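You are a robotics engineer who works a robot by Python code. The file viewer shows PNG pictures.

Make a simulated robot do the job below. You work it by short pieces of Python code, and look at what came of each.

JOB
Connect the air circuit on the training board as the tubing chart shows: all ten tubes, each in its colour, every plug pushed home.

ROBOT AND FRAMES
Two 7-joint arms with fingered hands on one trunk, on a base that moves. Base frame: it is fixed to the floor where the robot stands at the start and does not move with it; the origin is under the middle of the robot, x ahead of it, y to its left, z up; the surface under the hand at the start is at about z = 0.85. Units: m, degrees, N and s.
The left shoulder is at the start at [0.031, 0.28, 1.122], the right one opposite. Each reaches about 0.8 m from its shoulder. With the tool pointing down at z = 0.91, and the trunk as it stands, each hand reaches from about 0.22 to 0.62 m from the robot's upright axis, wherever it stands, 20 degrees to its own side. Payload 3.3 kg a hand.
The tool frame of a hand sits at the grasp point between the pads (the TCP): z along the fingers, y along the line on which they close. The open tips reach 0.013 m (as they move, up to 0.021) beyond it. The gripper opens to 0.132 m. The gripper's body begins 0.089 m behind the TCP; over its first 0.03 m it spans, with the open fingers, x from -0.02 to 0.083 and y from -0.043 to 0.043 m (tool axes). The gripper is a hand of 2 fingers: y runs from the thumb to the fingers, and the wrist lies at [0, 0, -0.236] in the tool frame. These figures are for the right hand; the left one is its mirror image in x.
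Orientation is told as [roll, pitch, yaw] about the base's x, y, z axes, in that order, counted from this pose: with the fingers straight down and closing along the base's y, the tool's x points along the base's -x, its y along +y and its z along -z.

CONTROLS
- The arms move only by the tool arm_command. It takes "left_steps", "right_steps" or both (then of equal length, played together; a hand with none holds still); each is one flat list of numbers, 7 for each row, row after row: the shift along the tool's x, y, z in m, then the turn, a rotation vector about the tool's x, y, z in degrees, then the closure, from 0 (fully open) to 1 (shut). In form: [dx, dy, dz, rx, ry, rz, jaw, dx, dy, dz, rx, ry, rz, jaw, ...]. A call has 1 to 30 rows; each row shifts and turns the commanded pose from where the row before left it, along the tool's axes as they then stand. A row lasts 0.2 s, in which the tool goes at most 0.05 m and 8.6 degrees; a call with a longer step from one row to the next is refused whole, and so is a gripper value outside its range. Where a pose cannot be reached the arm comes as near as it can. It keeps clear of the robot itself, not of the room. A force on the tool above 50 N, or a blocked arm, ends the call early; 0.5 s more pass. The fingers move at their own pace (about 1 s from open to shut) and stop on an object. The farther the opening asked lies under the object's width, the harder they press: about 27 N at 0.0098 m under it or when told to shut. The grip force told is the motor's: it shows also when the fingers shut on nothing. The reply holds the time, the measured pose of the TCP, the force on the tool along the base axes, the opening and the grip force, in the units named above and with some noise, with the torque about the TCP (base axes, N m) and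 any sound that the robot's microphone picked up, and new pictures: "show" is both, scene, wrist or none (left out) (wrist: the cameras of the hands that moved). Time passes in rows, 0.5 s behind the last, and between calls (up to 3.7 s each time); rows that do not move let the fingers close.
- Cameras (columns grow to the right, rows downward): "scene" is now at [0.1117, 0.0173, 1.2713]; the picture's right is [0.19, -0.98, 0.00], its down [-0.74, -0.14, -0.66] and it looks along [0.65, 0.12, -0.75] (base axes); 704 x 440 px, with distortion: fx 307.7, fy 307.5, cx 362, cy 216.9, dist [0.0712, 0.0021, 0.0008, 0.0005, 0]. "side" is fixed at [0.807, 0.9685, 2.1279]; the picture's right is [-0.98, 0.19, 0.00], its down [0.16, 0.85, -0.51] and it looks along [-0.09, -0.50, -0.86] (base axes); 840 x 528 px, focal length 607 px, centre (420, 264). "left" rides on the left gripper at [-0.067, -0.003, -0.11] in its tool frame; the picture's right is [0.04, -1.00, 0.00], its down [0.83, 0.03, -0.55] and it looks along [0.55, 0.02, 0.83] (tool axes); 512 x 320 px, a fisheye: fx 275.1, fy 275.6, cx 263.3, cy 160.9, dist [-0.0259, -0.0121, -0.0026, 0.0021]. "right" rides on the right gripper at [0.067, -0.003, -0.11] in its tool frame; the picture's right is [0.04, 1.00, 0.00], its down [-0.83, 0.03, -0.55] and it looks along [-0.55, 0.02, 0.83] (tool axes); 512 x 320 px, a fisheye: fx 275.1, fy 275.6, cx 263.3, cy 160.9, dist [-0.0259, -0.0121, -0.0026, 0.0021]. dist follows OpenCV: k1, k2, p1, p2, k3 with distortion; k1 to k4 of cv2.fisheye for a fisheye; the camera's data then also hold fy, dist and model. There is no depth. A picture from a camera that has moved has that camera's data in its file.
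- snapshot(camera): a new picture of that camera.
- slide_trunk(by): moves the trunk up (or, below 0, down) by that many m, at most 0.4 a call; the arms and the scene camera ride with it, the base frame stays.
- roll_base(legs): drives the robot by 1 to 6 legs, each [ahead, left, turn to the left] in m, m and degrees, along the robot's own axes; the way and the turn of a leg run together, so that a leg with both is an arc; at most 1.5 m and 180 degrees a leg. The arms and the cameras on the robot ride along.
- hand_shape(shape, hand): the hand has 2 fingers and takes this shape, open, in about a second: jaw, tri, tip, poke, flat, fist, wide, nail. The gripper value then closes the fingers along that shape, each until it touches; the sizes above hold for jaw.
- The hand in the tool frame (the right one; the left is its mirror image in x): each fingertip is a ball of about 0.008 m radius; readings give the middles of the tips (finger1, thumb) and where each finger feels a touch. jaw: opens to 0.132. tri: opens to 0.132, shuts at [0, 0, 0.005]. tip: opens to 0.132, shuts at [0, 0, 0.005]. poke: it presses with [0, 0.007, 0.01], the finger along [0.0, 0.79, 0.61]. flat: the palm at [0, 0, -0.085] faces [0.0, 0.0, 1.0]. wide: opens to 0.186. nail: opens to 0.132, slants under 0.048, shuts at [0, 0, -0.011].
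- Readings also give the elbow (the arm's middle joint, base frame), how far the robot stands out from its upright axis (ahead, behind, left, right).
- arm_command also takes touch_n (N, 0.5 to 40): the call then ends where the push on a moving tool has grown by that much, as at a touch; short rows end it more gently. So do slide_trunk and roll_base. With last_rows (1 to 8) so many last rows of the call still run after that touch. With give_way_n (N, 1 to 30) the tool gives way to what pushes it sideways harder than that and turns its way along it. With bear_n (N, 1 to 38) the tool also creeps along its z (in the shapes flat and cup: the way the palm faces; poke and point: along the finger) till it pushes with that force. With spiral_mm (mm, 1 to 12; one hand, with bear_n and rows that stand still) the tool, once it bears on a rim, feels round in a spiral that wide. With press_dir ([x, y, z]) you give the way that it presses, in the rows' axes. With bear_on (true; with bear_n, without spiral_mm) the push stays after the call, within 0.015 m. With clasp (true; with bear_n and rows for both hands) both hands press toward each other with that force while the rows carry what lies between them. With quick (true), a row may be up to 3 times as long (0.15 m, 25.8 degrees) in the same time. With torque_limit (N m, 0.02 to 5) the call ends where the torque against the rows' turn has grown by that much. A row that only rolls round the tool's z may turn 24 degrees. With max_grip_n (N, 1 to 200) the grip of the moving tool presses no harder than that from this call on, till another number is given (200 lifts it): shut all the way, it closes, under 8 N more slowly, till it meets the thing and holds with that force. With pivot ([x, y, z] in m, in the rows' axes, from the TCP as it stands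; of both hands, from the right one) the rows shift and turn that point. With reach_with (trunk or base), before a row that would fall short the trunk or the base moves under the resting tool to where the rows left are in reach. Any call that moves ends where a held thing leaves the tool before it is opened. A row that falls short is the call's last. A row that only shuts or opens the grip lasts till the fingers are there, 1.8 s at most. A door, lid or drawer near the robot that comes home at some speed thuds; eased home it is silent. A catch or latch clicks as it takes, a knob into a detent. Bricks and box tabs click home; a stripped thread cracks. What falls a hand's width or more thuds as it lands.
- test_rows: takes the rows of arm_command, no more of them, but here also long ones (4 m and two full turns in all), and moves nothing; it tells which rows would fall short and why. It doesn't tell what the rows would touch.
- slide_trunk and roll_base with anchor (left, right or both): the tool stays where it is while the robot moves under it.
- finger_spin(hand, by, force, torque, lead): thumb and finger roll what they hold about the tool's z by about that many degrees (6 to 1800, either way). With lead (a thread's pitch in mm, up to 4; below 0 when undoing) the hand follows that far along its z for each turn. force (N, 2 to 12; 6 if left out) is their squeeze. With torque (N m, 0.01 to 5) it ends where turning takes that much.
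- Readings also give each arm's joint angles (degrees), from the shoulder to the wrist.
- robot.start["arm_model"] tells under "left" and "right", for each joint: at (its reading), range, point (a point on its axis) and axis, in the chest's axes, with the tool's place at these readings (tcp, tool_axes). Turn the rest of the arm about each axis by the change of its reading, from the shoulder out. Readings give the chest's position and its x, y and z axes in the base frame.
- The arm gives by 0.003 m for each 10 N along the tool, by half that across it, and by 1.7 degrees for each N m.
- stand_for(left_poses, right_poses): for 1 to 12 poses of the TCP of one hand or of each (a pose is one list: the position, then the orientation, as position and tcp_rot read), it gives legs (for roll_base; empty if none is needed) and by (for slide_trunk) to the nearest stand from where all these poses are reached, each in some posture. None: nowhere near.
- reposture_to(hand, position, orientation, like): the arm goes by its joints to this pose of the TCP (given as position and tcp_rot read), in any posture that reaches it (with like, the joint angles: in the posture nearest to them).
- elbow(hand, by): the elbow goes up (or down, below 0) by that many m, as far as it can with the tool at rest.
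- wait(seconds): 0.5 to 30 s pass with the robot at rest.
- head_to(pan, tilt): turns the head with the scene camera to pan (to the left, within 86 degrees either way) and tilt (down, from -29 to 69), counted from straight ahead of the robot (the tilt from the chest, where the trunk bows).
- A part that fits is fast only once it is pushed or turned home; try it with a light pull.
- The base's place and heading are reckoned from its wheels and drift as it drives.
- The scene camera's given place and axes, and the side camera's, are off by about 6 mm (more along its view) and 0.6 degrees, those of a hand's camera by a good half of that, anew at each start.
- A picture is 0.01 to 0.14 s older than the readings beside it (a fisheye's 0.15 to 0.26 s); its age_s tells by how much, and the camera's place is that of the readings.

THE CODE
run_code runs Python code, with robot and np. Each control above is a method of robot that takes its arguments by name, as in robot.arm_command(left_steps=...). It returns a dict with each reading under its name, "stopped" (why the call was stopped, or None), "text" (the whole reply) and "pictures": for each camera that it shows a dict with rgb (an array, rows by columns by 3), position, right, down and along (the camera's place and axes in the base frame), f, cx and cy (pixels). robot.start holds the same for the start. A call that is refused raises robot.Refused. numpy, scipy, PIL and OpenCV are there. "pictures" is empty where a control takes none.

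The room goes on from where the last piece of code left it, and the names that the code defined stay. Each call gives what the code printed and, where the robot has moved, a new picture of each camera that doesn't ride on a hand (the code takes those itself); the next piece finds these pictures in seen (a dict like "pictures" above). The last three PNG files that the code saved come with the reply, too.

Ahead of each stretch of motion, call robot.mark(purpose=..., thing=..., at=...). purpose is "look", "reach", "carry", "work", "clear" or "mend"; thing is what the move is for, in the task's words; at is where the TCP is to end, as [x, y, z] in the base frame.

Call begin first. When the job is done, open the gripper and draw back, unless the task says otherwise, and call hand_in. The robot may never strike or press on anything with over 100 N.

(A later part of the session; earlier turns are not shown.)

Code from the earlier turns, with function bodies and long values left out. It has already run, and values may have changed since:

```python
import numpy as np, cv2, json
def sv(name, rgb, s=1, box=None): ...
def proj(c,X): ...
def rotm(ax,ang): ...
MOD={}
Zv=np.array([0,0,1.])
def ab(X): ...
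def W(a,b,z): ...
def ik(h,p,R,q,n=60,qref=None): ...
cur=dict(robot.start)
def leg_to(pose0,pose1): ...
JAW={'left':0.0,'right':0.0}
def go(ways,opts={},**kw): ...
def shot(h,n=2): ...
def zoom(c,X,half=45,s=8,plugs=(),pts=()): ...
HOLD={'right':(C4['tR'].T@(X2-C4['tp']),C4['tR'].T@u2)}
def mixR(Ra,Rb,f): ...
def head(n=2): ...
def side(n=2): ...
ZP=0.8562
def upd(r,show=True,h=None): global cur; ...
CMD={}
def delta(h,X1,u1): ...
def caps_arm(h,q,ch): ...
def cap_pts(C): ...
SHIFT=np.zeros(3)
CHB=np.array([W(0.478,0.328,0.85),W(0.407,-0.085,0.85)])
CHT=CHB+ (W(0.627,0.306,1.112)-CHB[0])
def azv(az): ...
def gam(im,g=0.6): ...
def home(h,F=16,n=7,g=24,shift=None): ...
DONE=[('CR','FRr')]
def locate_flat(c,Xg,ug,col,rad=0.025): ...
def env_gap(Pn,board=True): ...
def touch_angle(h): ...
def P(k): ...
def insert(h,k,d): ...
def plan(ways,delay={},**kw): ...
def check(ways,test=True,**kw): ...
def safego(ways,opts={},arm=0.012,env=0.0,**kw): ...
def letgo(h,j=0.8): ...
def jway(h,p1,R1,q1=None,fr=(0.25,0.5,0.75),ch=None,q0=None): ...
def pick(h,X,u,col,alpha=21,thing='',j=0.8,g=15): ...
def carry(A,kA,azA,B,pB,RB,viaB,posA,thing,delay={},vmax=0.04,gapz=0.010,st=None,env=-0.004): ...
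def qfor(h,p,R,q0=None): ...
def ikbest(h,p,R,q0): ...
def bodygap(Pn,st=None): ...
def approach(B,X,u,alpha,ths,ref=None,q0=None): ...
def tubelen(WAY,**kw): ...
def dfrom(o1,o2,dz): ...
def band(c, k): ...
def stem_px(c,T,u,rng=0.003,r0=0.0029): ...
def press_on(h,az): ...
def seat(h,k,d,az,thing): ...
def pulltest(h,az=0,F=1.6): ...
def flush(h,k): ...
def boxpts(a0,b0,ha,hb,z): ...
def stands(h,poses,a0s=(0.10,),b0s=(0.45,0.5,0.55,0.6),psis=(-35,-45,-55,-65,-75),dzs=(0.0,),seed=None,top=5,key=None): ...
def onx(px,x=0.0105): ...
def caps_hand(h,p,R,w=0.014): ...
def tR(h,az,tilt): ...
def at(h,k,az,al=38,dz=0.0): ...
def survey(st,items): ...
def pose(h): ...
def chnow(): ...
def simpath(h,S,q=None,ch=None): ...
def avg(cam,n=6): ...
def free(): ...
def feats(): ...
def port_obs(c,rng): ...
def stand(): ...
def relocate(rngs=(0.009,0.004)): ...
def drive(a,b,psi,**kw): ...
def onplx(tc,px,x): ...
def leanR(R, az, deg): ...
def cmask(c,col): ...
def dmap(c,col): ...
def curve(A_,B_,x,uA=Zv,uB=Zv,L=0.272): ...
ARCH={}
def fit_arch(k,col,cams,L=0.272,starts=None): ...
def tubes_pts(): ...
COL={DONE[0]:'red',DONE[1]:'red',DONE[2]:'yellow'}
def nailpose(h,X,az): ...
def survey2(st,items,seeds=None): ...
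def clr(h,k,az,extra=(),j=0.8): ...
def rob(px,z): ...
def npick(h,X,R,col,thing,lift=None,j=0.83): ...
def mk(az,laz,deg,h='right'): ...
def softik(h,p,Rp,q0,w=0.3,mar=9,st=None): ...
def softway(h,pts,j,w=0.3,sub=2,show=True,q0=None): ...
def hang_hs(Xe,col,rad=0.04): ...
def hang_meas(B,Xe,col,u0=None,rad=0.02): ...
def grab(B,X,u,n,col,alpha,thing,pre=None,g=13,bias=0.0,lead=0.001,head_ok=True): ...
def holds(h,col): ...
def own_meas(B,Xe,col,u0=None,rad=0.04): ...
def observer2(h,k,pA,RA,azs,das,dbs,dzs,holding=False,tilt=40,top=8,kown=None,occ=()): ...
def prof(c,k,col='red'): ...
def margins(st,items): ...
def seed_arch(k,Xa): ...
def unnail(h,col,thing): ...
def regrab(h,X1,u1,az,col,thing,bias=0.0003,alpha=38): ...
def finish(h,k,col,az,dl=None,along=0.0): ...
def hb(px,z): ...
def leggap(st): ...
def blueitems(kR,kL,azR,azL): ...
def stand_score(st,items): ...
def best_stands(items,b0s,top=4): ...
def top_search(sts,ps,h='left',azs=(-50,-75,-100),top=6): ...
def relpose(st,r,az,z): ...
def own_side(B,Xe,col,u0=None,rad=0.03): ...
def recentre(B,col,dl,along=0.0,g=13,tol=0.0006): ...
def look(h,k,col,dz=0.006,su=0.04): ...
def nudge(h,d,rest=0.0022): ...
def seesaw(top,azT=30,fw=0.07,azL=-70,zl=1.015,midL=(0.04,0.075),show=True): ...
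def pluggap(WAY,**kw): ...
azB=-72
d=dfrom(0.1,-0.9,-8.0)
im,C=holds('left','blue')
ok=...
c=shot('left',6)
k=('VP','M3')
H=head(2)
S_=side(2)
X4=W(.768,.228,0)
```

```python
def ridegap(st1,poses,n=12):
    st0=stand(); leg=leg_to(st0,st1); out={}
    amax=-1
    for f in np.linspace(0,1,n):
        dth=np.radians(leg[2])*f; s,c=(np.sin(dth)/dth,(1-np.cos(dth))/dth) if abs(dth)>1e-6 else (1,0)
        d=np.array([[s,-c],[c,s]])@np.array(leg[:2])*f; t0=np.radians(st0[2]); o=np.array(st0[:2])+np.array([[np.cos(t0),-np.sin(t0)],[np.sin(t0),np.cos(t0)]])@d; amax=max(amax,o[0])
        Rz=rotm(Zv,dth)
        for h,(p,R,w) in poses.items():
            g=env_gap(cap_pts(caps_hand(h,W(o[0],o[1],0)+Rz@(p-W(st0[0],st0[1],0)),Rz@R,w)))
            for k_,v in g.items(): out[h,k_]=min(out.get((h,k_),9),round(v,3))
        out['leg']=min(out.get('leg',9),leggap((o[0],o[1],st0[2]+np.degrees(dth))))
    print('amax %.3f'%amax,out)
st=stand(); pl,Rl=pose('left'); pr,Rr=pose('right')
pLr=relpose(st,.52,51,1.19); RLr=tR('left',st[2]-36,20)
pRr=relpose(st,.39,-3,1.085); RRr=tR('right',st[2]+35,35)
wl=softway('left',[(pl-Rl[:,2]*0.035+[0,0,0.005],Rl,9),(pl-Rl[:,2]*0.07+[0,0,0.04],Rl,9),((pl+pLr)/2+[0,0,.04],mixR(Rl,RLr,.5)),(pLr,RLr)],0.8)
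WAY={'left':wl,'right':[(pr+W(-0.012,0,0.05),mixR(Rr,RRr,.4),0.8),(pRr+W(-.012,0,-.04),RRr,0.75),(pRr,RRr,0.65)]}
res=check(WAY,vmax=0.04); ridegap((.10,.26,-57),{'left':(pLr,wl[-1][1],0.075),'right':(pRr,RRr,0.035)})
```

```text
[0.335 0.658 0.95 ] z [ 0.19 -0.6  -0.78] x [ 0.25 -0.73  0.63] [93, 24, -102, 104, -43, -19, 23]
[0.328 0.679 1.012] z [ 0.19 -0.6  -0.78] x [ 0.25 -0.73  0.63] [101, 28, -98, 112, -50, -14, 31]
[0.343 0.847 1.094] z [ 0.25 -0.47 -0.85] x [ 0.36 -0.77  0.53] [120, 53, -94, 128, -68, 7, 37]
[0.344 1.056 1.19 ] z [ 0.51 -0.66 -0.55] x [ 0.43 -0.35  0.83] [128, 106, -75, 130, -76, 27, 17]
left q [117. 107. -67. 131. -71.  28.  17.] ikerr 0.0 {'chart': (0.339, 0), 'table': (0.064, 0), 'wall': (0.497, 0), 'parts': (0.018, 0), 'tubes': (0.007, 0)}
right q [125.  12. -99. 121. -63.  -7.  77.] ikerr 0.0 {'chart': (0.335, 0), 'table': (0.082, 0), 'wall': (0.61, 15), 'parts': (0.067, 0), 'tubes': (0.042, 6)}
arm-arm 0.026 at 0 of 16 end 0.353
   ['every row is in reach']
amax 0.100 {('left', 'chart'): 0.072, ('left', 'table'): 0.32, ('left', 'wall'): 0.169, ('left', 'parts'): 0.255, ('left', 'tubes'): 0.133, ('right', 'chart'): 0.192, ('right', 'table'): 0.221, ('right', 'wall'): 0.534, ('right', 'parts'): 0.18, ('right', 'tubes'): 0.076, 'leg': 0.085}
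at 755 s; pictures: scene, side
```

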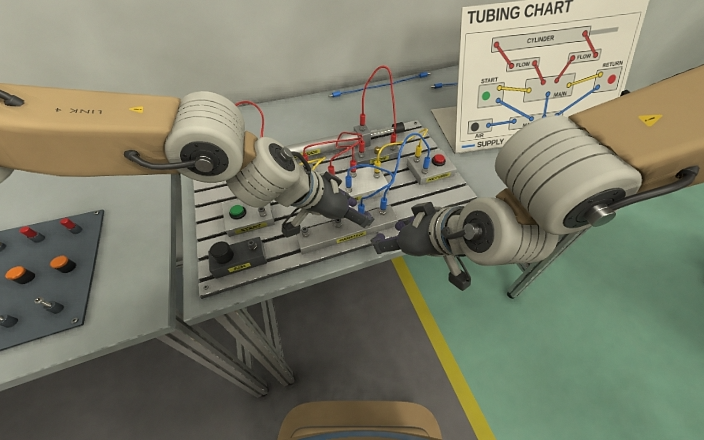

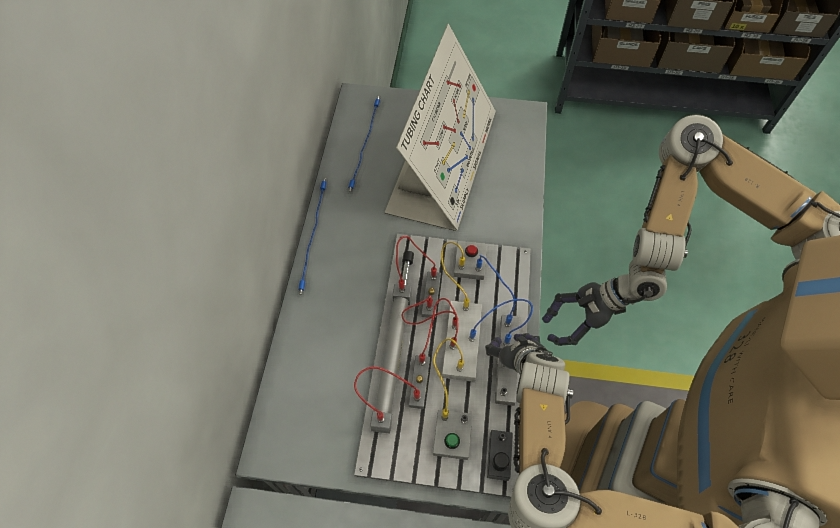

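```python
def ridegap(st1,PP,n=12):
    st0=stand(); leg=leg_to(st0,st1); out={}; amax=-1
    for f in np.linspace(0,1,n):
        dth=np.radians(leg[2])*f; s,c=(np.sin(dth)/dth,(1-np.cos(dth))/dth) if abs(dth)>1e-6 else (1,0)
        d=np.array([[s,-c],[c,s]])@np.array(leg[:2])*f; t0=np.radians(st0[2]); o=np.array(st0[:2])+np.array([[np.cos(t0),-np.sin(t0)],[np.sin(t0),np.cos(t0)]])@d; amax=max(amax,o[0]); Rz=rotm(Zv,dth)
        for h,Q in PP.items():
            g=env_gap(np.c_[W(o[0],o[1],0)+(Q[:,:3]-W(st0[0],st0[1],0))@Rz.T,Q[:,3]])
            for k_ in('chart','wall','tubes'): out[h,k_]=min(out.get((h,k_),9),round(g[k_],3))
        out['leg']=min(out.get('leg',9),leggap((o[0],o[1],st0[2]+np.degrees(dth))))
    print('amax %.3f'%amax,out)
def endpts(WAY,w={'left':0.075,'right':0.035},**kw):
    rows,S=plan(WAY,**kw); return {h:cap_pts(caps_hand(h,S[h][-1][0],S[h][-1][1],w[h])+caps_arm(h,simpath(h,S[h])[-1][0],chnow())) for h in S}
pLr=relpose(st,.58,49,1.19); RLr=tR('left',st[2]-36,20)
wl=softway('left',[(pl-Rl[:,2]*0.035+[0,0,0.005],Rl,9),(pl-Rl[:,2]*0.07+[0,0,0.04],Rl,9),((pl+pLr)/2+[0,0,.04],mixR(Rl,RLr,.5)),(pLr,RLr)],0.8)
WAY['left']=wl; res=check(WAY,vmax=0.04); ridegap((.10,.26,-57),endpts(WAY,vmax=0.04))
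```

```text
[0.335 0.658 0.95 ] z [ 0.19 -0.6  -0.78] x [ 0.25 -0.73  0.63] [93, 24, -102, 104, -43, -19, 23]
[0.328 0.679 1.012] z [ 0.19 -0.6  -0.78] x [ 0.25 -0.73  0.63] [101, 28, -98, 112, -50, -14, 31]
[0.374 0.853 1.094] z [ 0.29 -0.45 -0.84] x [ 0.38 -0.75  0.54] [120, 53, -95, 123, -68, 5, 33]
[0.406 1.069 1.19 ] z [ 0.58 -0.58 -0.57] x [ 0.42 -0.38  0.82] [132, 99, -84, 121, -76, 17, 10]
left q [120.  99. -74. 121. -73.  18.  11.] ikerr 0.0 {'chart': (0.34, 0), 'table': (0.064, 0), 'wall': (0.452, 15), 'parts': (0.018, 0), 'tubes': (0.007, 0)}
right q [125.  12. -99. 121. -63.  -7.  77.] ikerr 0.0 {'chart': (0.335, 0), 'table': (0.082, 0), 'wall': (0.61, 15), 'parts': (0.067, 0), 'tubes': (0.042, 6)}
arm-arm 0.026 at 0 of 16 end 0.353
   ['every row is in reach']
amax 0.100 {('left', 'chart'): 0.068, ('left', 'wall'): 0.114, ('left', 'tubes'): 0.139, ('right', 'chart'): 0.192, ('right', 'wall'): 0.534, ('right', 'tubes'): 0.076, 'leg': 0.085}
at 755 s; pictures: scene, side
```

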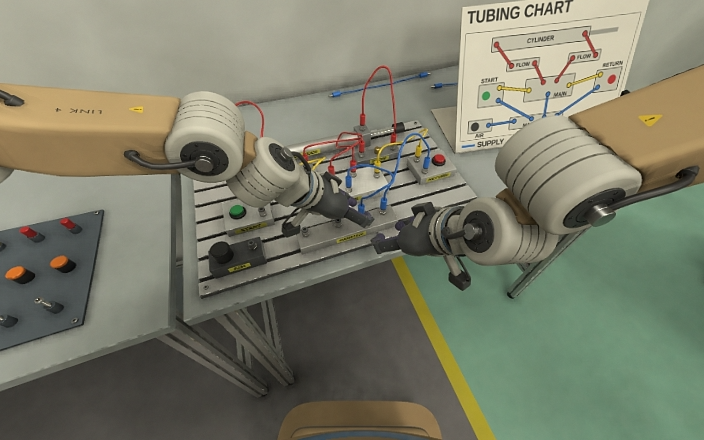

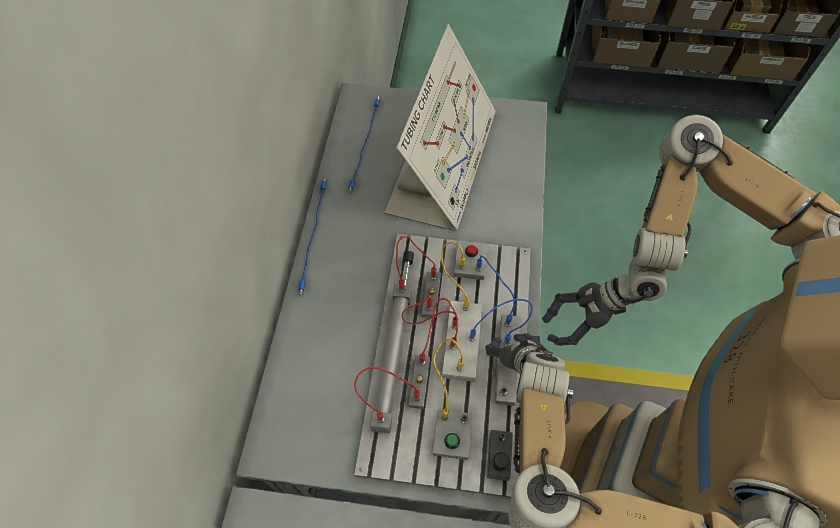

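```python
robot.mark(purpose='clear',thing='second blue tube',at=list(pLr))
r=go(WAY,vmax=0.04)
robot.mark(purpose='reach',thing='third blue tube',at=list(W(.768,.228,.9)))
upd(robot.hand_shape(shape='nail',hand='left'),False); JAW['left']=0.0; CMD.clear()
drive(.10,.26,-57); print(stand())
```

```text
t 759.5 stopped: None []
  left ab [0.401  1.0797 1.1875] F [-0.9, -0.2, -0.1] w 0.0285 0.0 tips [[-0.4, 20.6, 5.6], [0.1, -21.8, 4.1]] touch None q [127.0, 99.0, -79.0, 123.0, -75.0, 17.0, 12.0]
  right ab [0.2537 0.6475 1.0873] F [0.5, -0.5, 0.3] w 0.0456 0.1 tips [[-0.1, 30.6, 5.7], [0.1, -31.6, 4.7]] touch None q [126.0, 13.0, -99.0, 122.0, -62.0, -6.0, 78.0]
   meas-cmd left [-1.8  0.2 -0.9] [-0.01  0.02  0.05]
   meas-cmd right [0.8 0.6 1.8] [-0.2   0.24 -0.03]
  err left [-2.3  0.1 -1.3] 0.06
  err right [-0.6  2.4  0.7] 0.2
leg [  0.499  -0.293 -36.64 ]
t 764.4 stopped: None []
  left ab [0.6767 0.1863 1.1876] F [-0.5, -1.0, -0.5] w 0.1306 0.0 tips [[0.2, 73.9, 5.1], [-0.2, -73.3, 3.9]] touch None q [127.0, 100.0, -79.0, 123.0, -75.0, 18.0, 12.0]
  right ab [ 0.3001 -0.0702  1.0859] F [0.1, 0.2, 0.0] w 0.0456 0.0 tips [[-0.1, 30.6, 5.7], [0.1, -31.6, 4.7]] touch None q [126.0, 13.0, -99.0, 122.0, -62.0, -6.0, 78.0]
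(np.float64(0.1036783542285582), np.float64(0.257609805749373), np.float64(-57.360215425552326))
at 764 s; pictures: scene, side
```

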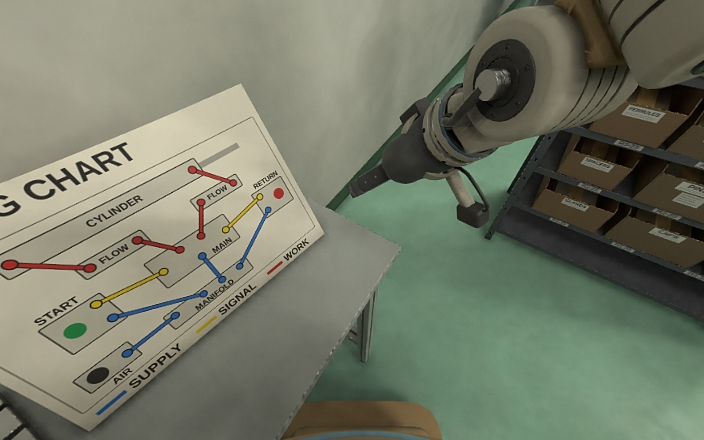

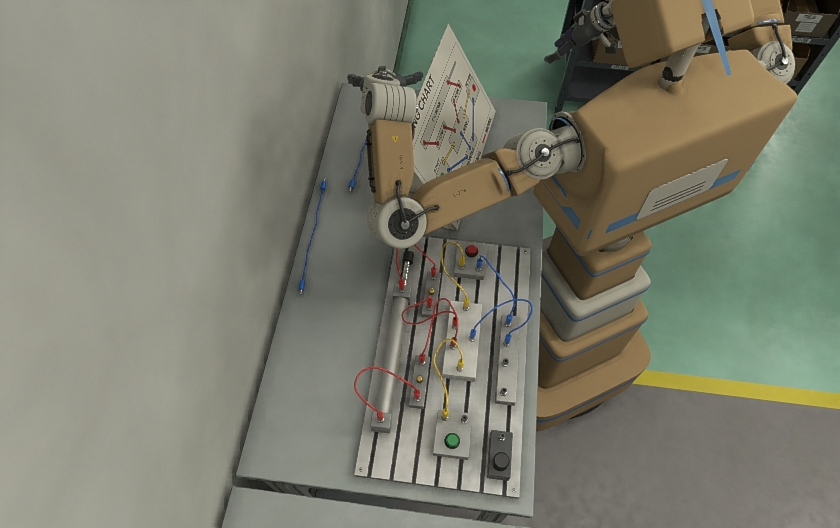

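```python
H=head(2); print(proj(H,np.array([CHB[0],CHB[1],CHT[1]])+SHIFT).round(0), 'seen (88,430) (324,235) (240,84)')
S_=side(3); Xs,us=locate_flat(S_,W(.768,.228,ZP),W(0,1,0),'blue'); sv('a.png',zoom(S_,Xs,20,15,[(Xs,us)]))
azp=np.degrees(np.arctan2(-ab(us)[1],-ab(us)[0])); print('az',azp)
Rn_=tR('left',azp,0); p0,R0=pose('left'); pA=np.r_[Xs[:2],0.895]
wl=softway('left',[(W(.745,.215,1.13),mixR(R0,Rn_,.6)),(pA+W(0,.0,.10),Rn_,1),(pA,Rn_,9)],0.83)
res=check({'left':wl},vmax=0.035)
```

```text
[[ 94. 431.]
 [328. 236.]
 [244.  85.]] seen (88,430) (324,235) (240,84)
plug [0.7676 0.2241 0.8562] dir [ 0.039  0.999 -0.   ] r,L 0.0062 0.0242 n 22 rms px 0.36
az -92.21178844060042
[0.745 0.215 1.13 ] z [ 0.24 -0.7  -0.67] x [ 0.09 -0.67  0.74] [115, 101, -79, 113, -75, 9, -4]
[0.768 0.224 0.995] z [ 0.08 -0.1  -0.99] x [-0.04 -0.99  0.1 ] [132, 64, -135, 84, -77, 15, -19]
[0.768 0.224 0.895] z [ 0. -0. -1.] x [-0.04 -1.    0.  ] [112, 57, -137, 73, -65, 19, -19]
left q [-58. 132.  15.  79. -43.  29.  -6.] ikerr 0.0061 {'chart': (0.066, 0), 'table': (0.031, 13), 'wall': (0.059, 13), 'parts': (0.173, 13), 'tubes': (0.134, 0)}
arm-arm 0.354 at 4 of 14 end 0.354
   ['every row is in reach']
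at 764 s; pictures: scene, side, a.png
```

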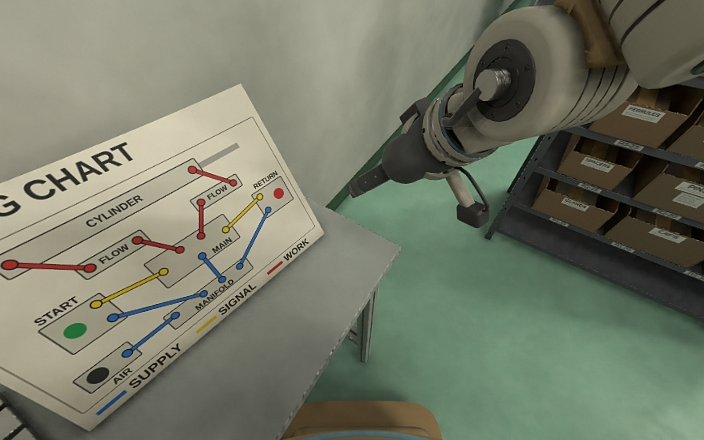

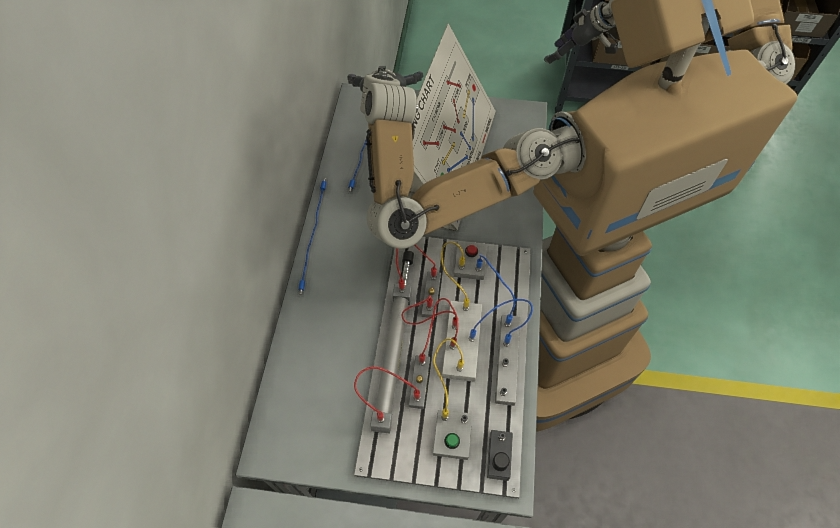

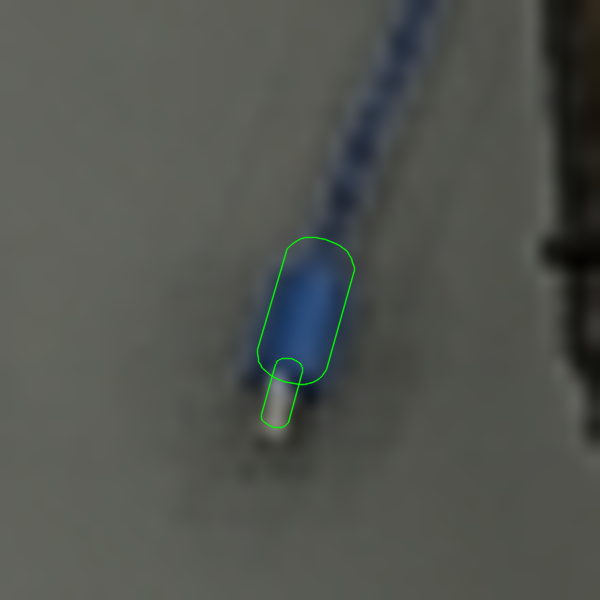

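```python
print(MOD['left']['lo'],MOD['left']['hi'])
c_=chnow(); pM=pA+[0,0,0.08]
for seed in ([125,62,-130,80,-72,15,-20],[110,65,-118,80,-75,10,-20]):
    q1,e,er=ik('left',c_[1].T@(pM-c_[0]),c_[1].T@Rn_,np.array(seed,float)); print(q1.round(),e)
    wj=[(p,R,0.83) for p,R in jway('left',pM,Rn_,q1)]+[(pM,Rn_,0.83),(pA,Rn_,0.83)]
    print([ab(w[0]).round(3).tolist() for w in wj]); res=check({'left':wj},vmax=0.03)
    rows,S=plan({'left':wj},vmax=0.03); print([x[0].round().astype(int).tolist() for x in simpath('left',S['left'])])
```

```text
[ -66.  -23. -147.    2.  -84. -115. -172.] [170. 147. 147. 144.  84. 115. 172.]
[ 118.   58. -126.   70.  -83.   17.  -26.] 4.4172172313811464e-05
[[0.689, 0.157, 1.129], [0.709, 0.159, 1.063], [0.734, 0.183, 1.007], [0.768, 0.224, 0.975], [0.768, 0.224, 0.895]]
left q [ 103.   60. -120.   69.  -74.   12.  -25.] ikerr 0.0 {'chart': (0.041, 4), 'table': (0.031, 13), 'wall': (0.059, 10), 'parts': (0.173, 13), 'tubes': (0.136, 0)}
arm-arm 0.354 at 13 of 14 end 0.354
   ['every row is in reach']
[[122, 98, -78, 120, -74, 17, 10], [117, 95, -77, 117, -75, 17, 8], [113, 90, -78, 111, -77, 17, 4], [111, 86, -80, 106, -80, 17, -1], [109, 82, -83, 100, -82, 16, -5], [110, 77, -89, 93, -84, 15, -10], [114, 73, -99, 88, -84, 15, -13], [117, 68, -109, 82, -84, 16, -18], [120, 64, -118, 76, -84, 17, -22], [119, 59, -125, 71, -84, 17, -26], [115, 59, -125, 71, -81, 16, -25], [109, 59, -123, 71, -77, 14, -25], [105, 60, -121, 70, -75, 13, -25], [103, 60, -120, 69, -74, 12, -25]]
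[ 118.   58. -126.   70.  -83.   17.  -26.] 4.432996478803704e-05
[[0.689, 0.157, 1.129], [0.709, 0.159, 1.063], [0.734, 0.183, 1.007], [0.768, 0.224, 0.975], [0.768, 0.224, 0.895]]
left q [ 103.   60. -120.   69.  -74.   12.  -25.] ikerr 0.0 {'chart': (0.041, 4), 'table': (0.031, 13), 'wall': (0.059, 10), 'parts': (0.173, 13), 'tubes': (0.136, 0)}
arm-arm 0.354 at 13 of 14 end 0.354
   ['every row is in reach']
[[122, 98, -78, 120, -74, 17, 10], [117, 95, -77, 117, -75, 17, 8], [113, 90, -78, 111, -77, 17, 4], [111, 86, -80, 106, -80, 17, -1], [109, 82, -83, 100, -82, 16, -5], [110, 77, -89, 93, -84, 15, -10], [114, 73, -99, 88, -84, 15, -13], [117, 68, -109, 82, -84, 16, -18], [120, 64, -118, 76, -84, 17, -22], [119, 59, -125, 71, -84, 17, -26], [115, 59, -125, 71, -81, 16, -25], [109, 59, -123, 71, -77, 14, -25], [105, 60, -121, 70, -75, 13, -25], [103, 60, -120, 69, -74, 12, -25]]
at 764 s; pictures: scene, side
```

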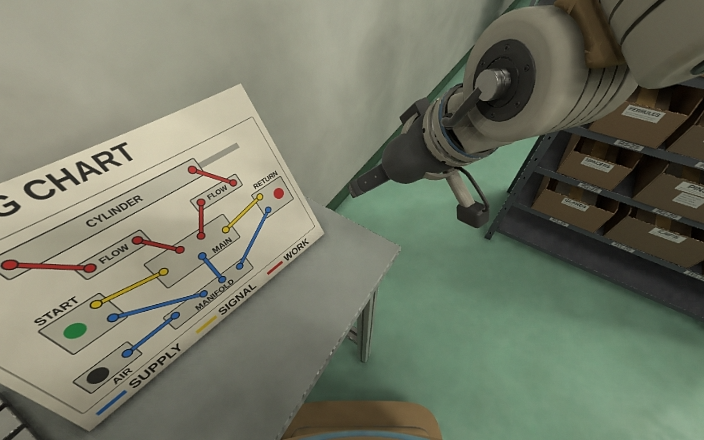

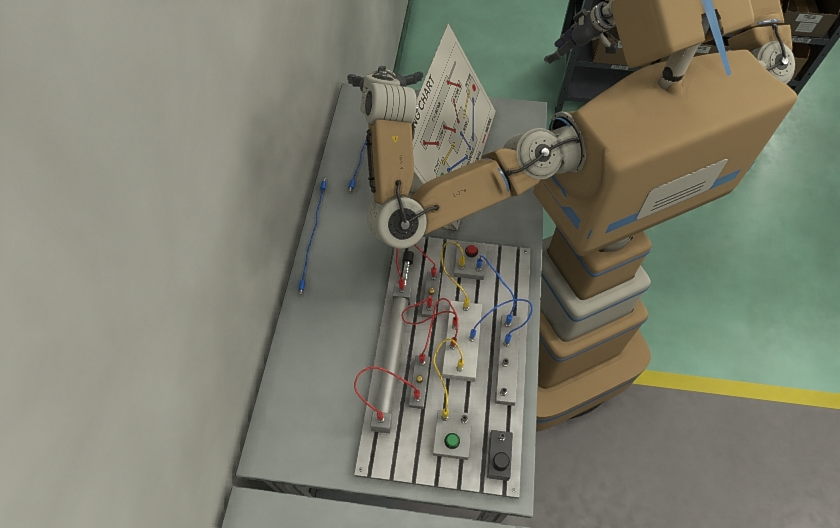

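```python
q1=np.array([122,62,-131,79,-74,16,-20.])
wj=[(p+W(.015*s,0,0),R,0.83) for (p,R),s in zip(jway('left',None,None,q1,fr=(.25,.5,.75,1.0)),(1,1,.7,0))]+[(pA,Rn_,0.83)]
print([ab(w[0]).round(3).tolist() for w in wj]); rows,S=plan({'left':wj},vmax=0.03); qs=[x[0].round().astype(int).tolist() for x in simpath('left',S['left'])]; print(qs)
if min(q[0] for q in qs)>85:
    robot.mark(purpose='reach',thing='third blue tube',at=list(pA))
    r=safego({'left':wj},env=0.025,vmax=0.03)
    if r: C=shot('left'); Xp,up=locate_flat(C,Xs,us,'blue'); print(ab(Xp),ab(up)); sv('a.png',zoom(C,Xp,70,4,[(Xp,up)]))
```

```text
[[0.698, 0.152, 1.131], [0.716, 0.148, 1.064], [0.738, 0.168, 1.003], [0.766, 0.209, 0.963], [0.768, 0.224, 0.895]]
[[122, 98, -78, 120, -74, 17, 10], [117, 95, -77, 116, -74, 17, 7], [113, 91, -78, 110, -75, 17, 2], [110, 87, -80, 104, -77, 17, -2], [108, 83, -83, 100, -78, 16, -6], [108, 79, -86, 94, -80, 15, -10], [107, 75, -91, 90, -81, 14, -13], [108, 72, -96, 85, -82, 13, -17], [109, 69, -101, 81, -83, 11, -21], [110, 66, -108, 77, -84, 10, -24], [109, 64, -112, 74, -82, 9, -25], [105, 62, -114, 72, -79, 10, -26], [102, 61, -115, 70, -77, 10, -26], [101, 60, -115, 68, -76, 11, -26]]
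left q [ 101.   60. -115.   68.  -76.   11.  -26.] ikerr 0.0 {'chart': (0.049, 4), 'table': (0.031, 13), 'wall': (0.059, 13), 'parts': (0.173, 13), 'tubes': (0.136, 0)}
arm-arm 0.354 at 13 of 14 end 0.354
   ['every row is in reach']
t 767.6 stopped: None []
  left ab [0.7729 0.2361 0.8939] F [-0.3, 0.4, 0.0] w 0.022 0.1 tips [[-0.1, 19.4, -11.3], [0.3, -20.6, -10.8]] touch None q [105.0, 60.0, -122.0, 72.0, -73.0, 12.0, -23.0]
   meas-cmd left [-0.1 -0.1 -2.2] [-0.01 -0.33 -0.35]
  err left [-0.1 -0.1 -2.2] 0.48
plug [0.7699 0.2254 0.8562] dir [0.064 0.998 0.   ] r,L 0.0062 0.0242 n 92 rms px 0.24
[0.7699 0.2254 0.8562] [0.064  0.9979 0.0002]
at 768 s; pictures: scene, side, a.png
```

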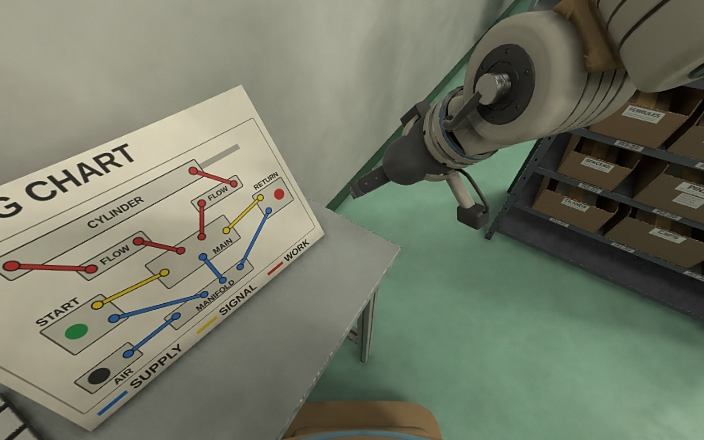

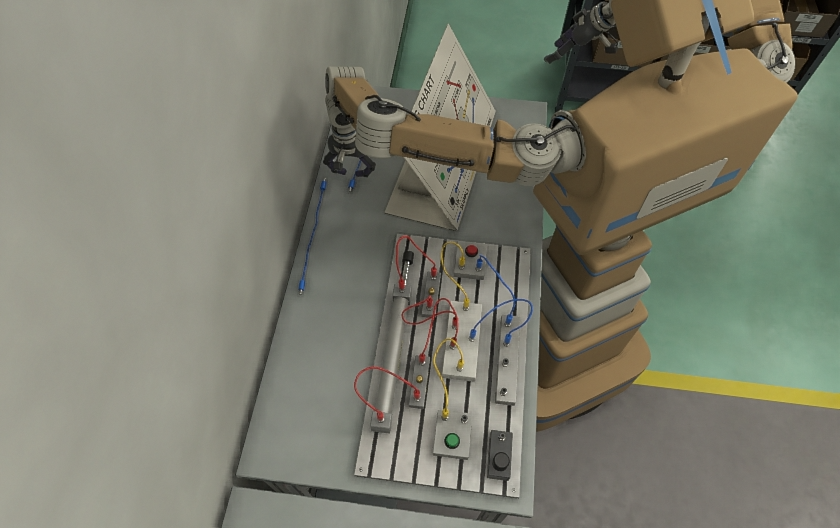

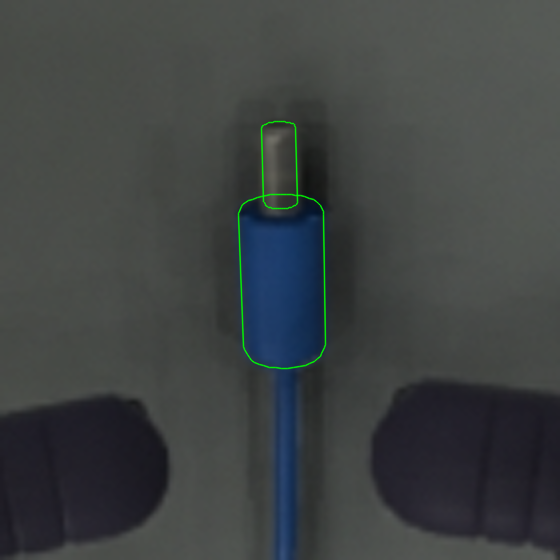

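```python
Cw=shot('left',3); sv('c.png',gam(Cw['rgb'],0.6),2)
Rn_=tR('left',-93.3,0); npick('left',Xp,Rn_,'blue','third blue tube'); print(touch_angle('left'),cur['left_finger_force'])
```

```text
t 768.9 stopped: None []
  left ab [0.7733 0.2378 0.8523] F [0.7, 0.9, -0.5] w 0.022 0.0 tips [[-0.1, 19.4, -11.3], [0.3, -20.6, -10.8]] touch None q [97.0, 59.0, -122.0, 68.0, -66.0, 13.0, -24.0]
   meas-cmd left [ 0.7  0.3 -0.6] [ 0.05 -0.17 -0.05]
  err left [0.6 0.3 1.6] 0.35
t 772.9 stopped: None []
  left ab [0.7742 0.2372 0.8482] F [-0.8, 0.7, 2.8] w 0.0089 6.8 tips [[0.1, 11.6, -11.5], [0.1, -13.0, -11.6]] touch [[-0.0002, 0.0063, -0.0103], [-0.0001, -0.0068, -0.0104]] q [96.0, 59.0, -122.0, 68.0, -65.0, 13.0, -24.0]
t 774.0 stopped: None []
  left ab [0.7728 0.2373 0.8702] F [0.3, 0.4, 0.2] w 0.0075 10.7 tips [[-0.1, 10.9, -11.1], [0.0, -12.0, -12.2]] touch [[0.0, 0.005, -0.0078], [0.0002, -0.0075, -0.009]] q [100.0, 60.0, -121.0, 70.0, -69.0, 12.0, -25.0]
   meas-cmd left [-0.  -0.6 -0.4] [ 0.01 -0.06 -0.11]
left in tool [ 0.  -1.8 -7.7] alpha 89.1 side -0.4 delta -12.9 ahead -0.2 tip [-24.1  -1.9  -7.3]
n-offset 3.3 mm, tips 22.9 apart 10.7
at 774 s; pictures: scene, side, c.png, a.png
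```

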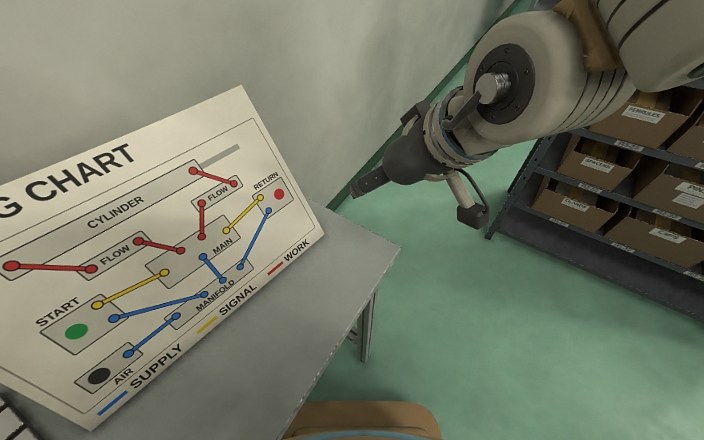

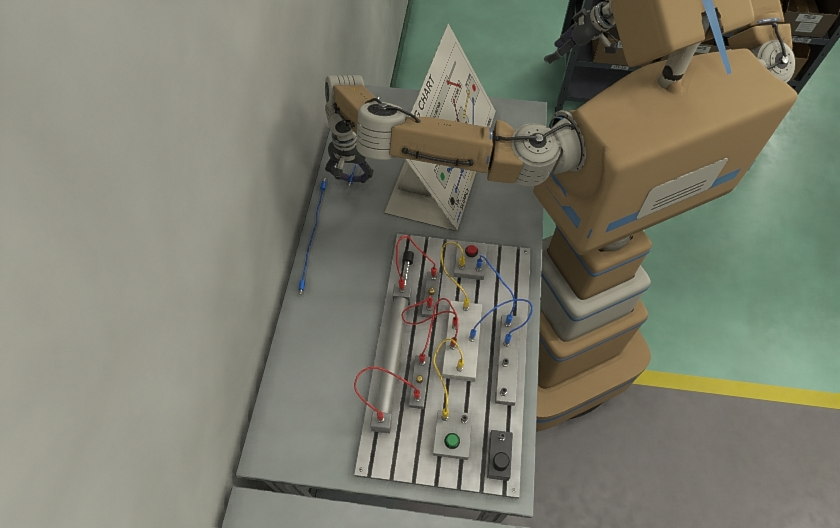

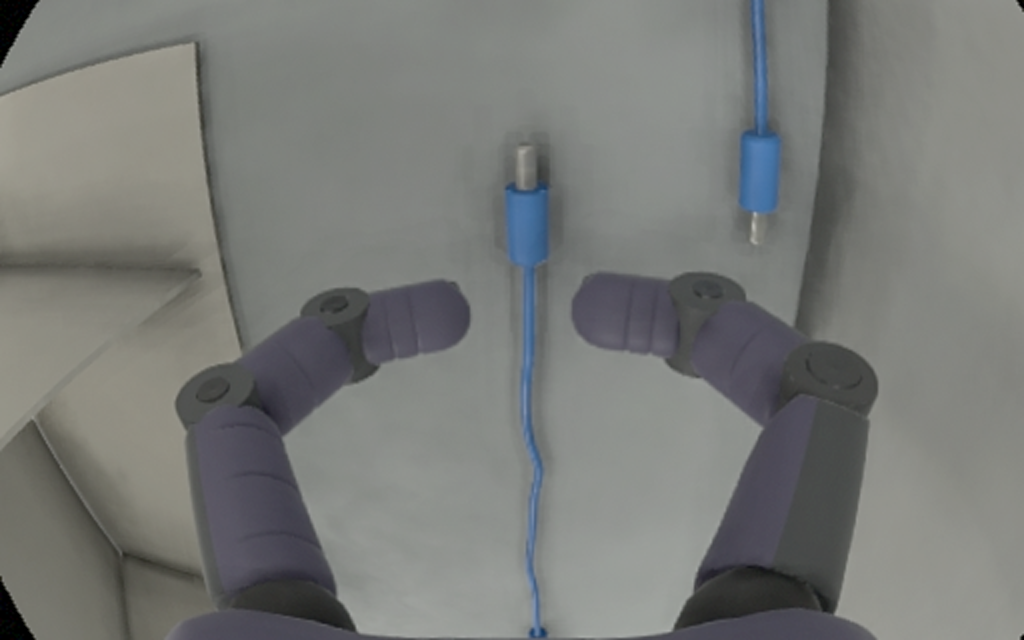

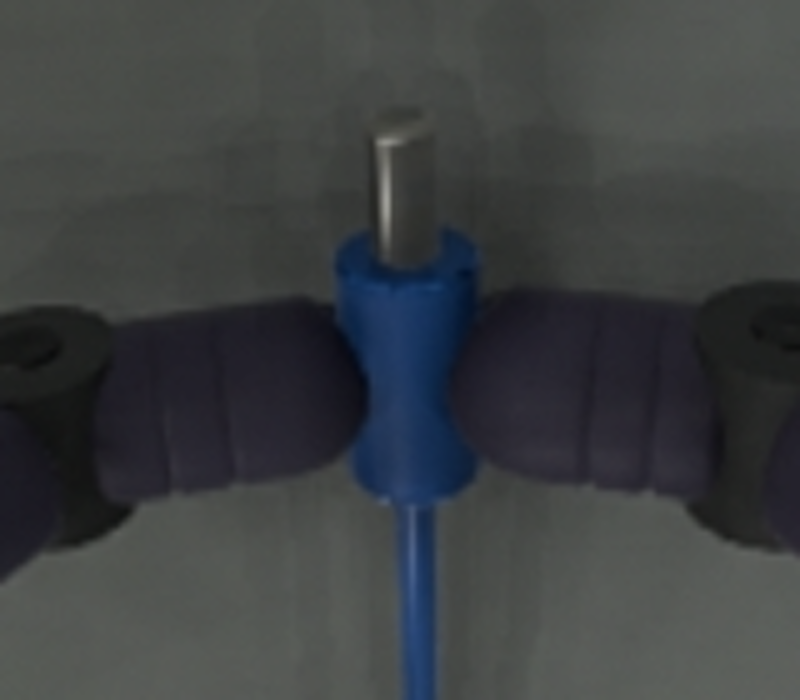

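```python
upd(robot.wait(seconds=1.0),h='left'); im,C=holds('left','blue'); sv('a.png',im)
```

```text
t 775.1 stopped: None []
  left ab [0.7725 0.2378 0.8704] F [-0.3, 0.3, 0.0] w 0.0075 10.0 tips [[-0.1, 10.9, -11.1], [0.0, -12.0, -12.2]] touch [[-0.0001, 0.0046, -0.0078], [0.0, -0.0069, -0.0098]] q [100.0, 60.0, -121.0, 70.0, -69.0, 12.0, -25.0]
left in tool [-0.  -1.8 -7.8] alpha 89.3 side -0.5 delta -13.0 ahead -0.1 tip [-24.1  -1.9  -7.5]
n-offset 2.8 mm, tips 22.9 apart 10.0
at 775 s; pictures: scene, side, a.png
```

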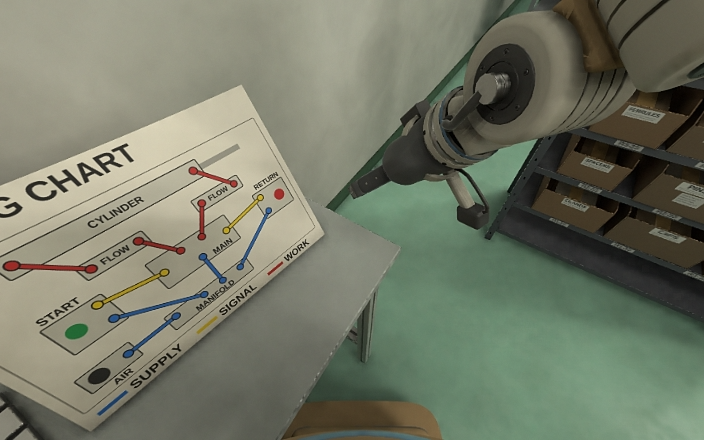

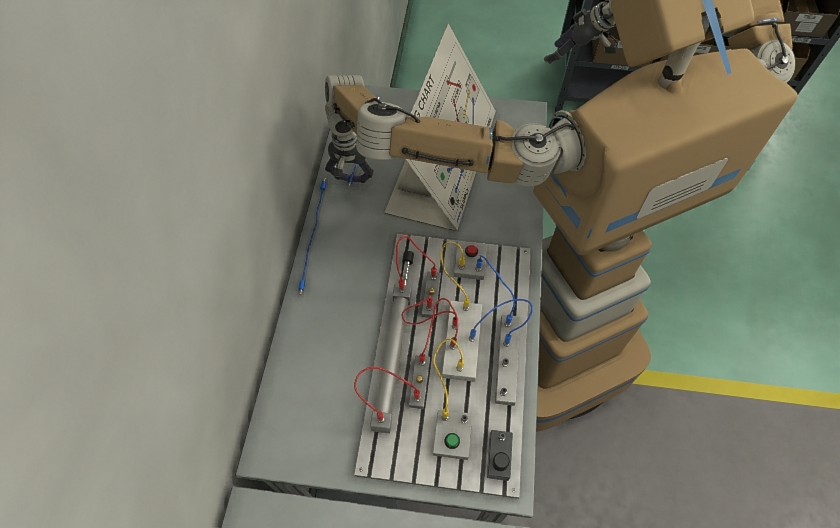

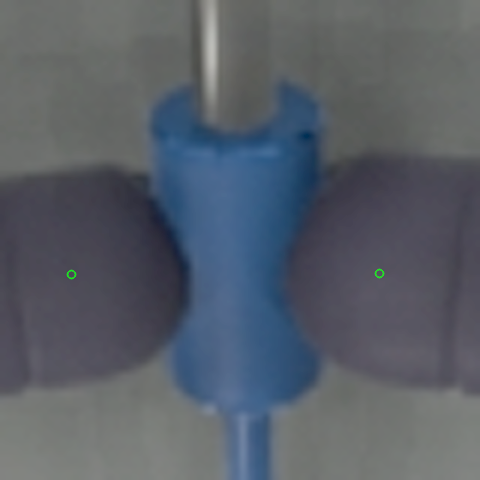

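```python
print('shoulder',ab(chnow()[0]+chnow()[1]@MOD['left']['pt'][1]))
def showq(h,w,**kw):
    rows,S=plan({h:w},**kw); qs=[x[0].round().astype(int).tolist() for x in simpath(h,S[h])]; print(qs[::2]+[qs[-1]])
wl=softway('left',[(W(.765,.20,1.0),mk(-93,-70,8,'left')),(W(.755,.17,1.15),mk(-93,-70,25,'left')),(W(.735,.15,1.30),mk(-93,-80,45,'left')),(W(.69,.13,1.42),mk(-93,-90,62,'left')),(W(.60,.11,1.435),mk(-98,-98,65,'left')),(W(.52,.08,1.42),mk(-103,-103,65,'left'))],1.0)
res=check({'left':wl},vmax=0.03); showq('left',wl,vmax=0.03)
```

```text
shoulder [0.3521 0.3928 1.2297]
[0.765 0.2   1.   ] z [-0.01 -0.23 -0.97] x [-0.06 -0.97  0.23] [127, 66, -128, 78, -76, 20, -25]
[0.755 0.17  1.15 ] z [ 0.05 -0.53 -0.85] x [-0.12 -0.84  0.52] [159, 69, -138, 85, -76, 28, -22]
[0.735 0.15  1.3  ] z [-0.07 -0.89 -0.45] x [-0.13 -0.44  0.89] [162, 78, -118, 77, -76, 39, -24]
[0.69 0.13 1.42] z [-0.09 -0.95 -0.31] x [-0.13 -0.3   0.95] [161, 69, -105, 74, -75, 40, -13]
[0.6   0.11  1.435] z [-0.24 -0.89 -0.39] x [-0.14 -0.37  0.92] [161, 63, -100, 81, -75, 45, -1]
[0.52 0.08 1.42] z [-0.29 -0.79 -0.53] x [-0.2  -0.49  0.84] [158, 55, -96, 87, -74, 47, 10]
left q [156.  55. -92.  87. -77.  46.   9.] ikerr 0.0001 {'chart': (0.074, 0), 'table': (0.016, 0), 'wall': (0.062, 0), 'parts': (0.172, 0), 'tubes': (0.17, 0)}
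arm-arm 0.322 at 27 of 28 end 0.322
   ['every row is in reach']
[[100, 60, -119, 68, -71, 12, -26], [106, 64, -114, 72, -76, 12, -27], [114, 67, -112, 75, -81, 14, -28], [125, 70, -113, 79, -84, 16, -27], [138, 71, -118, 81, -84, 20, -26], [148, 72, -121, 82, -84, 23, -25], [152, 74, -117, 79, -84, 29, -28], [150, 77, -106, 76, -83, 33, -29], [149, 76, -98, 73, -82, 36, -26], [152, 70, -96, 68, -84, 37, -24], [154, 68, -93, 71, -82, 37, -16], [156, 64, -92, 76, -82, 41, -8], [156, 60, -91, 81, -80, 44, 0], [156, 55, -92, 86, -78, 45, 7], [156, 55, -92, 87, -77, 46, 9]]
at 775 s; pictures: scene, side
```

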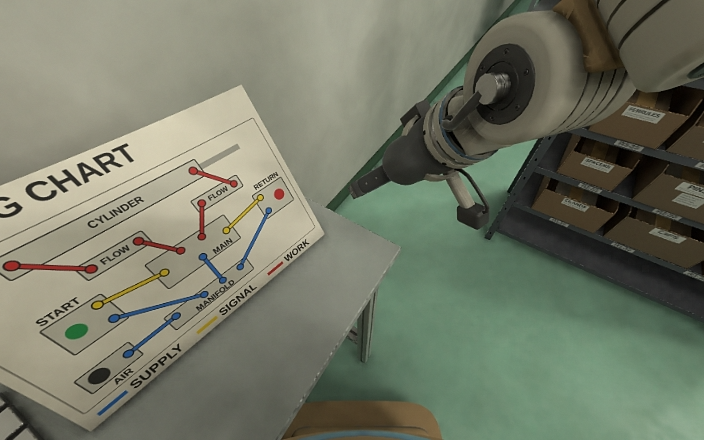

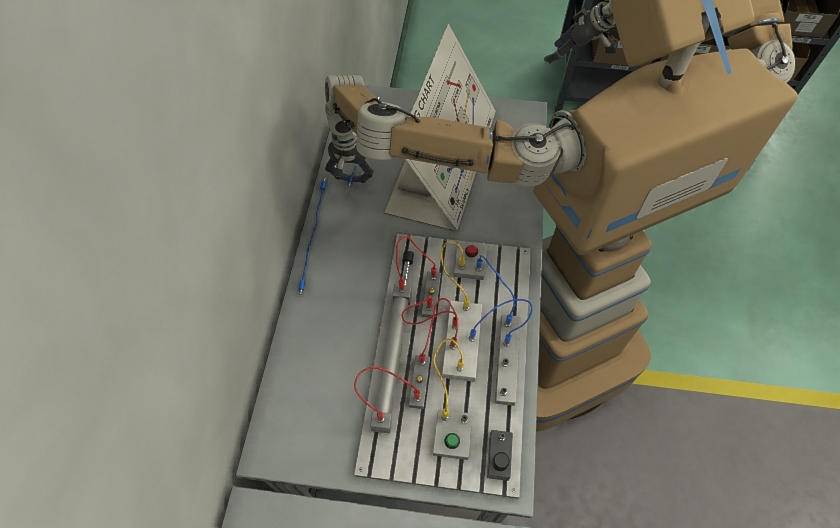

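```python
wl=softway('left',[(W(.765,.20,1.0),mk(-93,-70,8,'left')),(W(.755,.17,1.15),mk(-93,-70,25,'left')),(W(.74,.15,1.30),mk(-93,-80,45,'left')),(W(.70,.13,1.42),mk(-93,-90,62,'left')),(W(.60,.095,1.44),mk(-98,-98,62,'left')),(W(.48,.01,1.42),mk(-108,-108,58,'left'))],1.0)
robot.mark(purpose='carry',thing='third blue tube',at=list(wl[-1][0]))
r=safego({'left':wl},vmax=0.03)
if r: print(touch_angle('left'),cur['left_finger_force'])
```

```text
[0.765 0.2   1.   ] z [-0.01 -0.23 -0.97] x [-0.06 -0.97  0.23] [127, 66, -128, 78, -76, 20, -25]
[0.755 0.17  1.15 ] z [ 0.05 -0.53 -0.85] x [-0.12 -0.84  0.52] [159, 69, -138, 85, -76, 28, -22]
[0.74 0.15 1.3 ] z [-0.06 -0.89 -0.46] x [-0.12 -0.45  0.89] [162, 77, -119, 76, -76, 39, -25]
[0.7  0.13 1.42] z [-0.07 -0.95 -0.31] x [-0.12 -0.3   0.95] [161, 69, -106, 72, -75, 40, -14]
[0.6   0.095 1.44 ] z [-0.21 -0.88 -0.42] x [-0.15 -0.4   0.91] [161, 59, -102, 77, -75, 45, -1]
[0.48 0.01 1.42] z [-0.31 -0.74 -0.59] x [-0.27 -0.53  0.8 ] [153, 41, -96, 79, -70, 46, 11]
left q [152.  41. -95.  79. -70.  46.  11.] ikerr 0.0001 {'chart': (0.074, 0), 'table': (0.016, 0), 'wall': (0.062, 0), 'parts': (0.172, 0), 'tubes': (0.17, 0)}
arm-arm 0.272 at 29 of 30 end 0.272
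   ['every row is in reach']
t 781.4 stopped: None []
  left ab [0.4869 0.0198 1.4221] F [-0.5, 0.0, -0.1] w 0.0076 10.2 tips [[-0.1, 10.9, -11.1], [0.0, -12.0, -12.2]] touch [[0.0008, 0.0051, -0.0067], [0.0008, -0.0068, -0.0095]] q [153.0, 41.0, -95.0, 79.0, -71.0, 46.0, 11.0]
   meas-cmd left [ 1.6 -1.  -0.8] [-0.01  0.15  0.2 ]
  err left [ 2.5 -0.7  0.1] 0.37
n-offset 3.6 mm, tips 22.9 apart 10.2
at 782 s; pictures: scene, side
```

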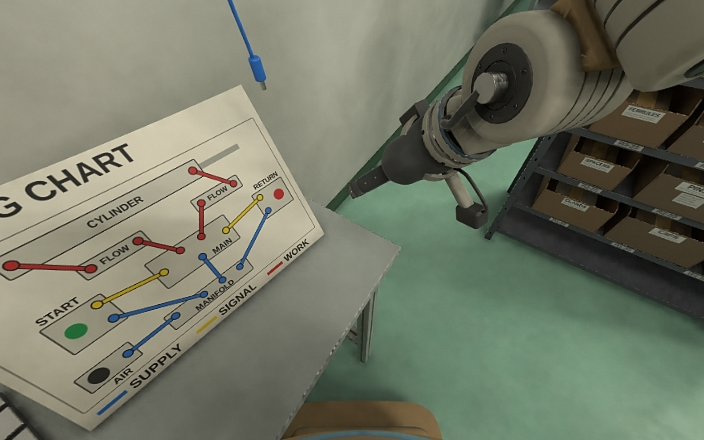

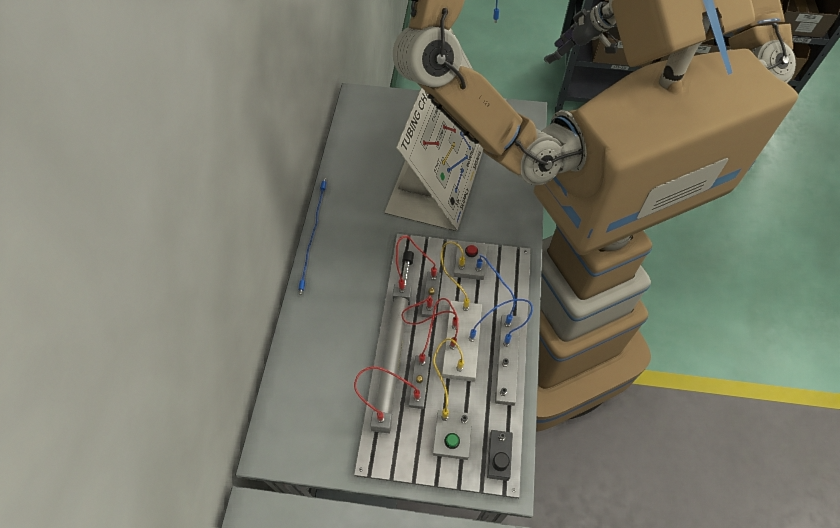

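```python
for st_ in [(-.10,.92,-20,.1),(-.09,.90,-22,.1),(-.08,.90,-25,.1),(-.08,.88,-20,.1)]: margins(st_,blueitems('Sn','M2',10,-70)[:4]); print('   leg',leggap(st_))
PPn={h:cap_pts(caps_hand(h,*pose(h),0.035)+caps_arm(h,np.array(cur[h+'_joint angles']),chnow())) for h in('left','right')}
ridegap((-.09,.90,-22),PPn)
```

```text
(-0.1, 0.92, -20, 0.1) RSn 16/0.48/0.21 | LM2 25/0.46/0.21 | Lobs 33/0.36/0.20 | Robs 13/0.28/0.10
   leg 0.096
(-0.09, 0.9, -22, 0.1) RSn 11/0.48/0.19 | LM2 32/0.43/0.20 | Lobs 26/0.33/0.19 | Robs 14/0.28/0.09
   leg 0.083
(-0.08, 0.9, -25, 0.1) RSn 9/0.49/0.18 | LM2 32/0.41/0.18 | Lobs 20/0.31/0.17 | Robs 15/0.29/0.08
   leg 0.07
(-0.08, 0.88, -20, 0.1) RSn 11/0.47/0.17 | LM2 33/0.42/0.18 | Lobs 25/0.33/0.18 | Robs 9/0.27/0.06
   leg 0.076
amax 0.104 {('left', 'chart'): 0.237, ('left', 'wall'): 0.274, ('left', 'tubes'): 0.164, ('right', 'chart'): 0.19, ('right', 'wall'): 0.525, ('right', 'tubes'): 0.072, 'leg': 0.028}
at 784 s; pictures: none, as the robot has not moved
```

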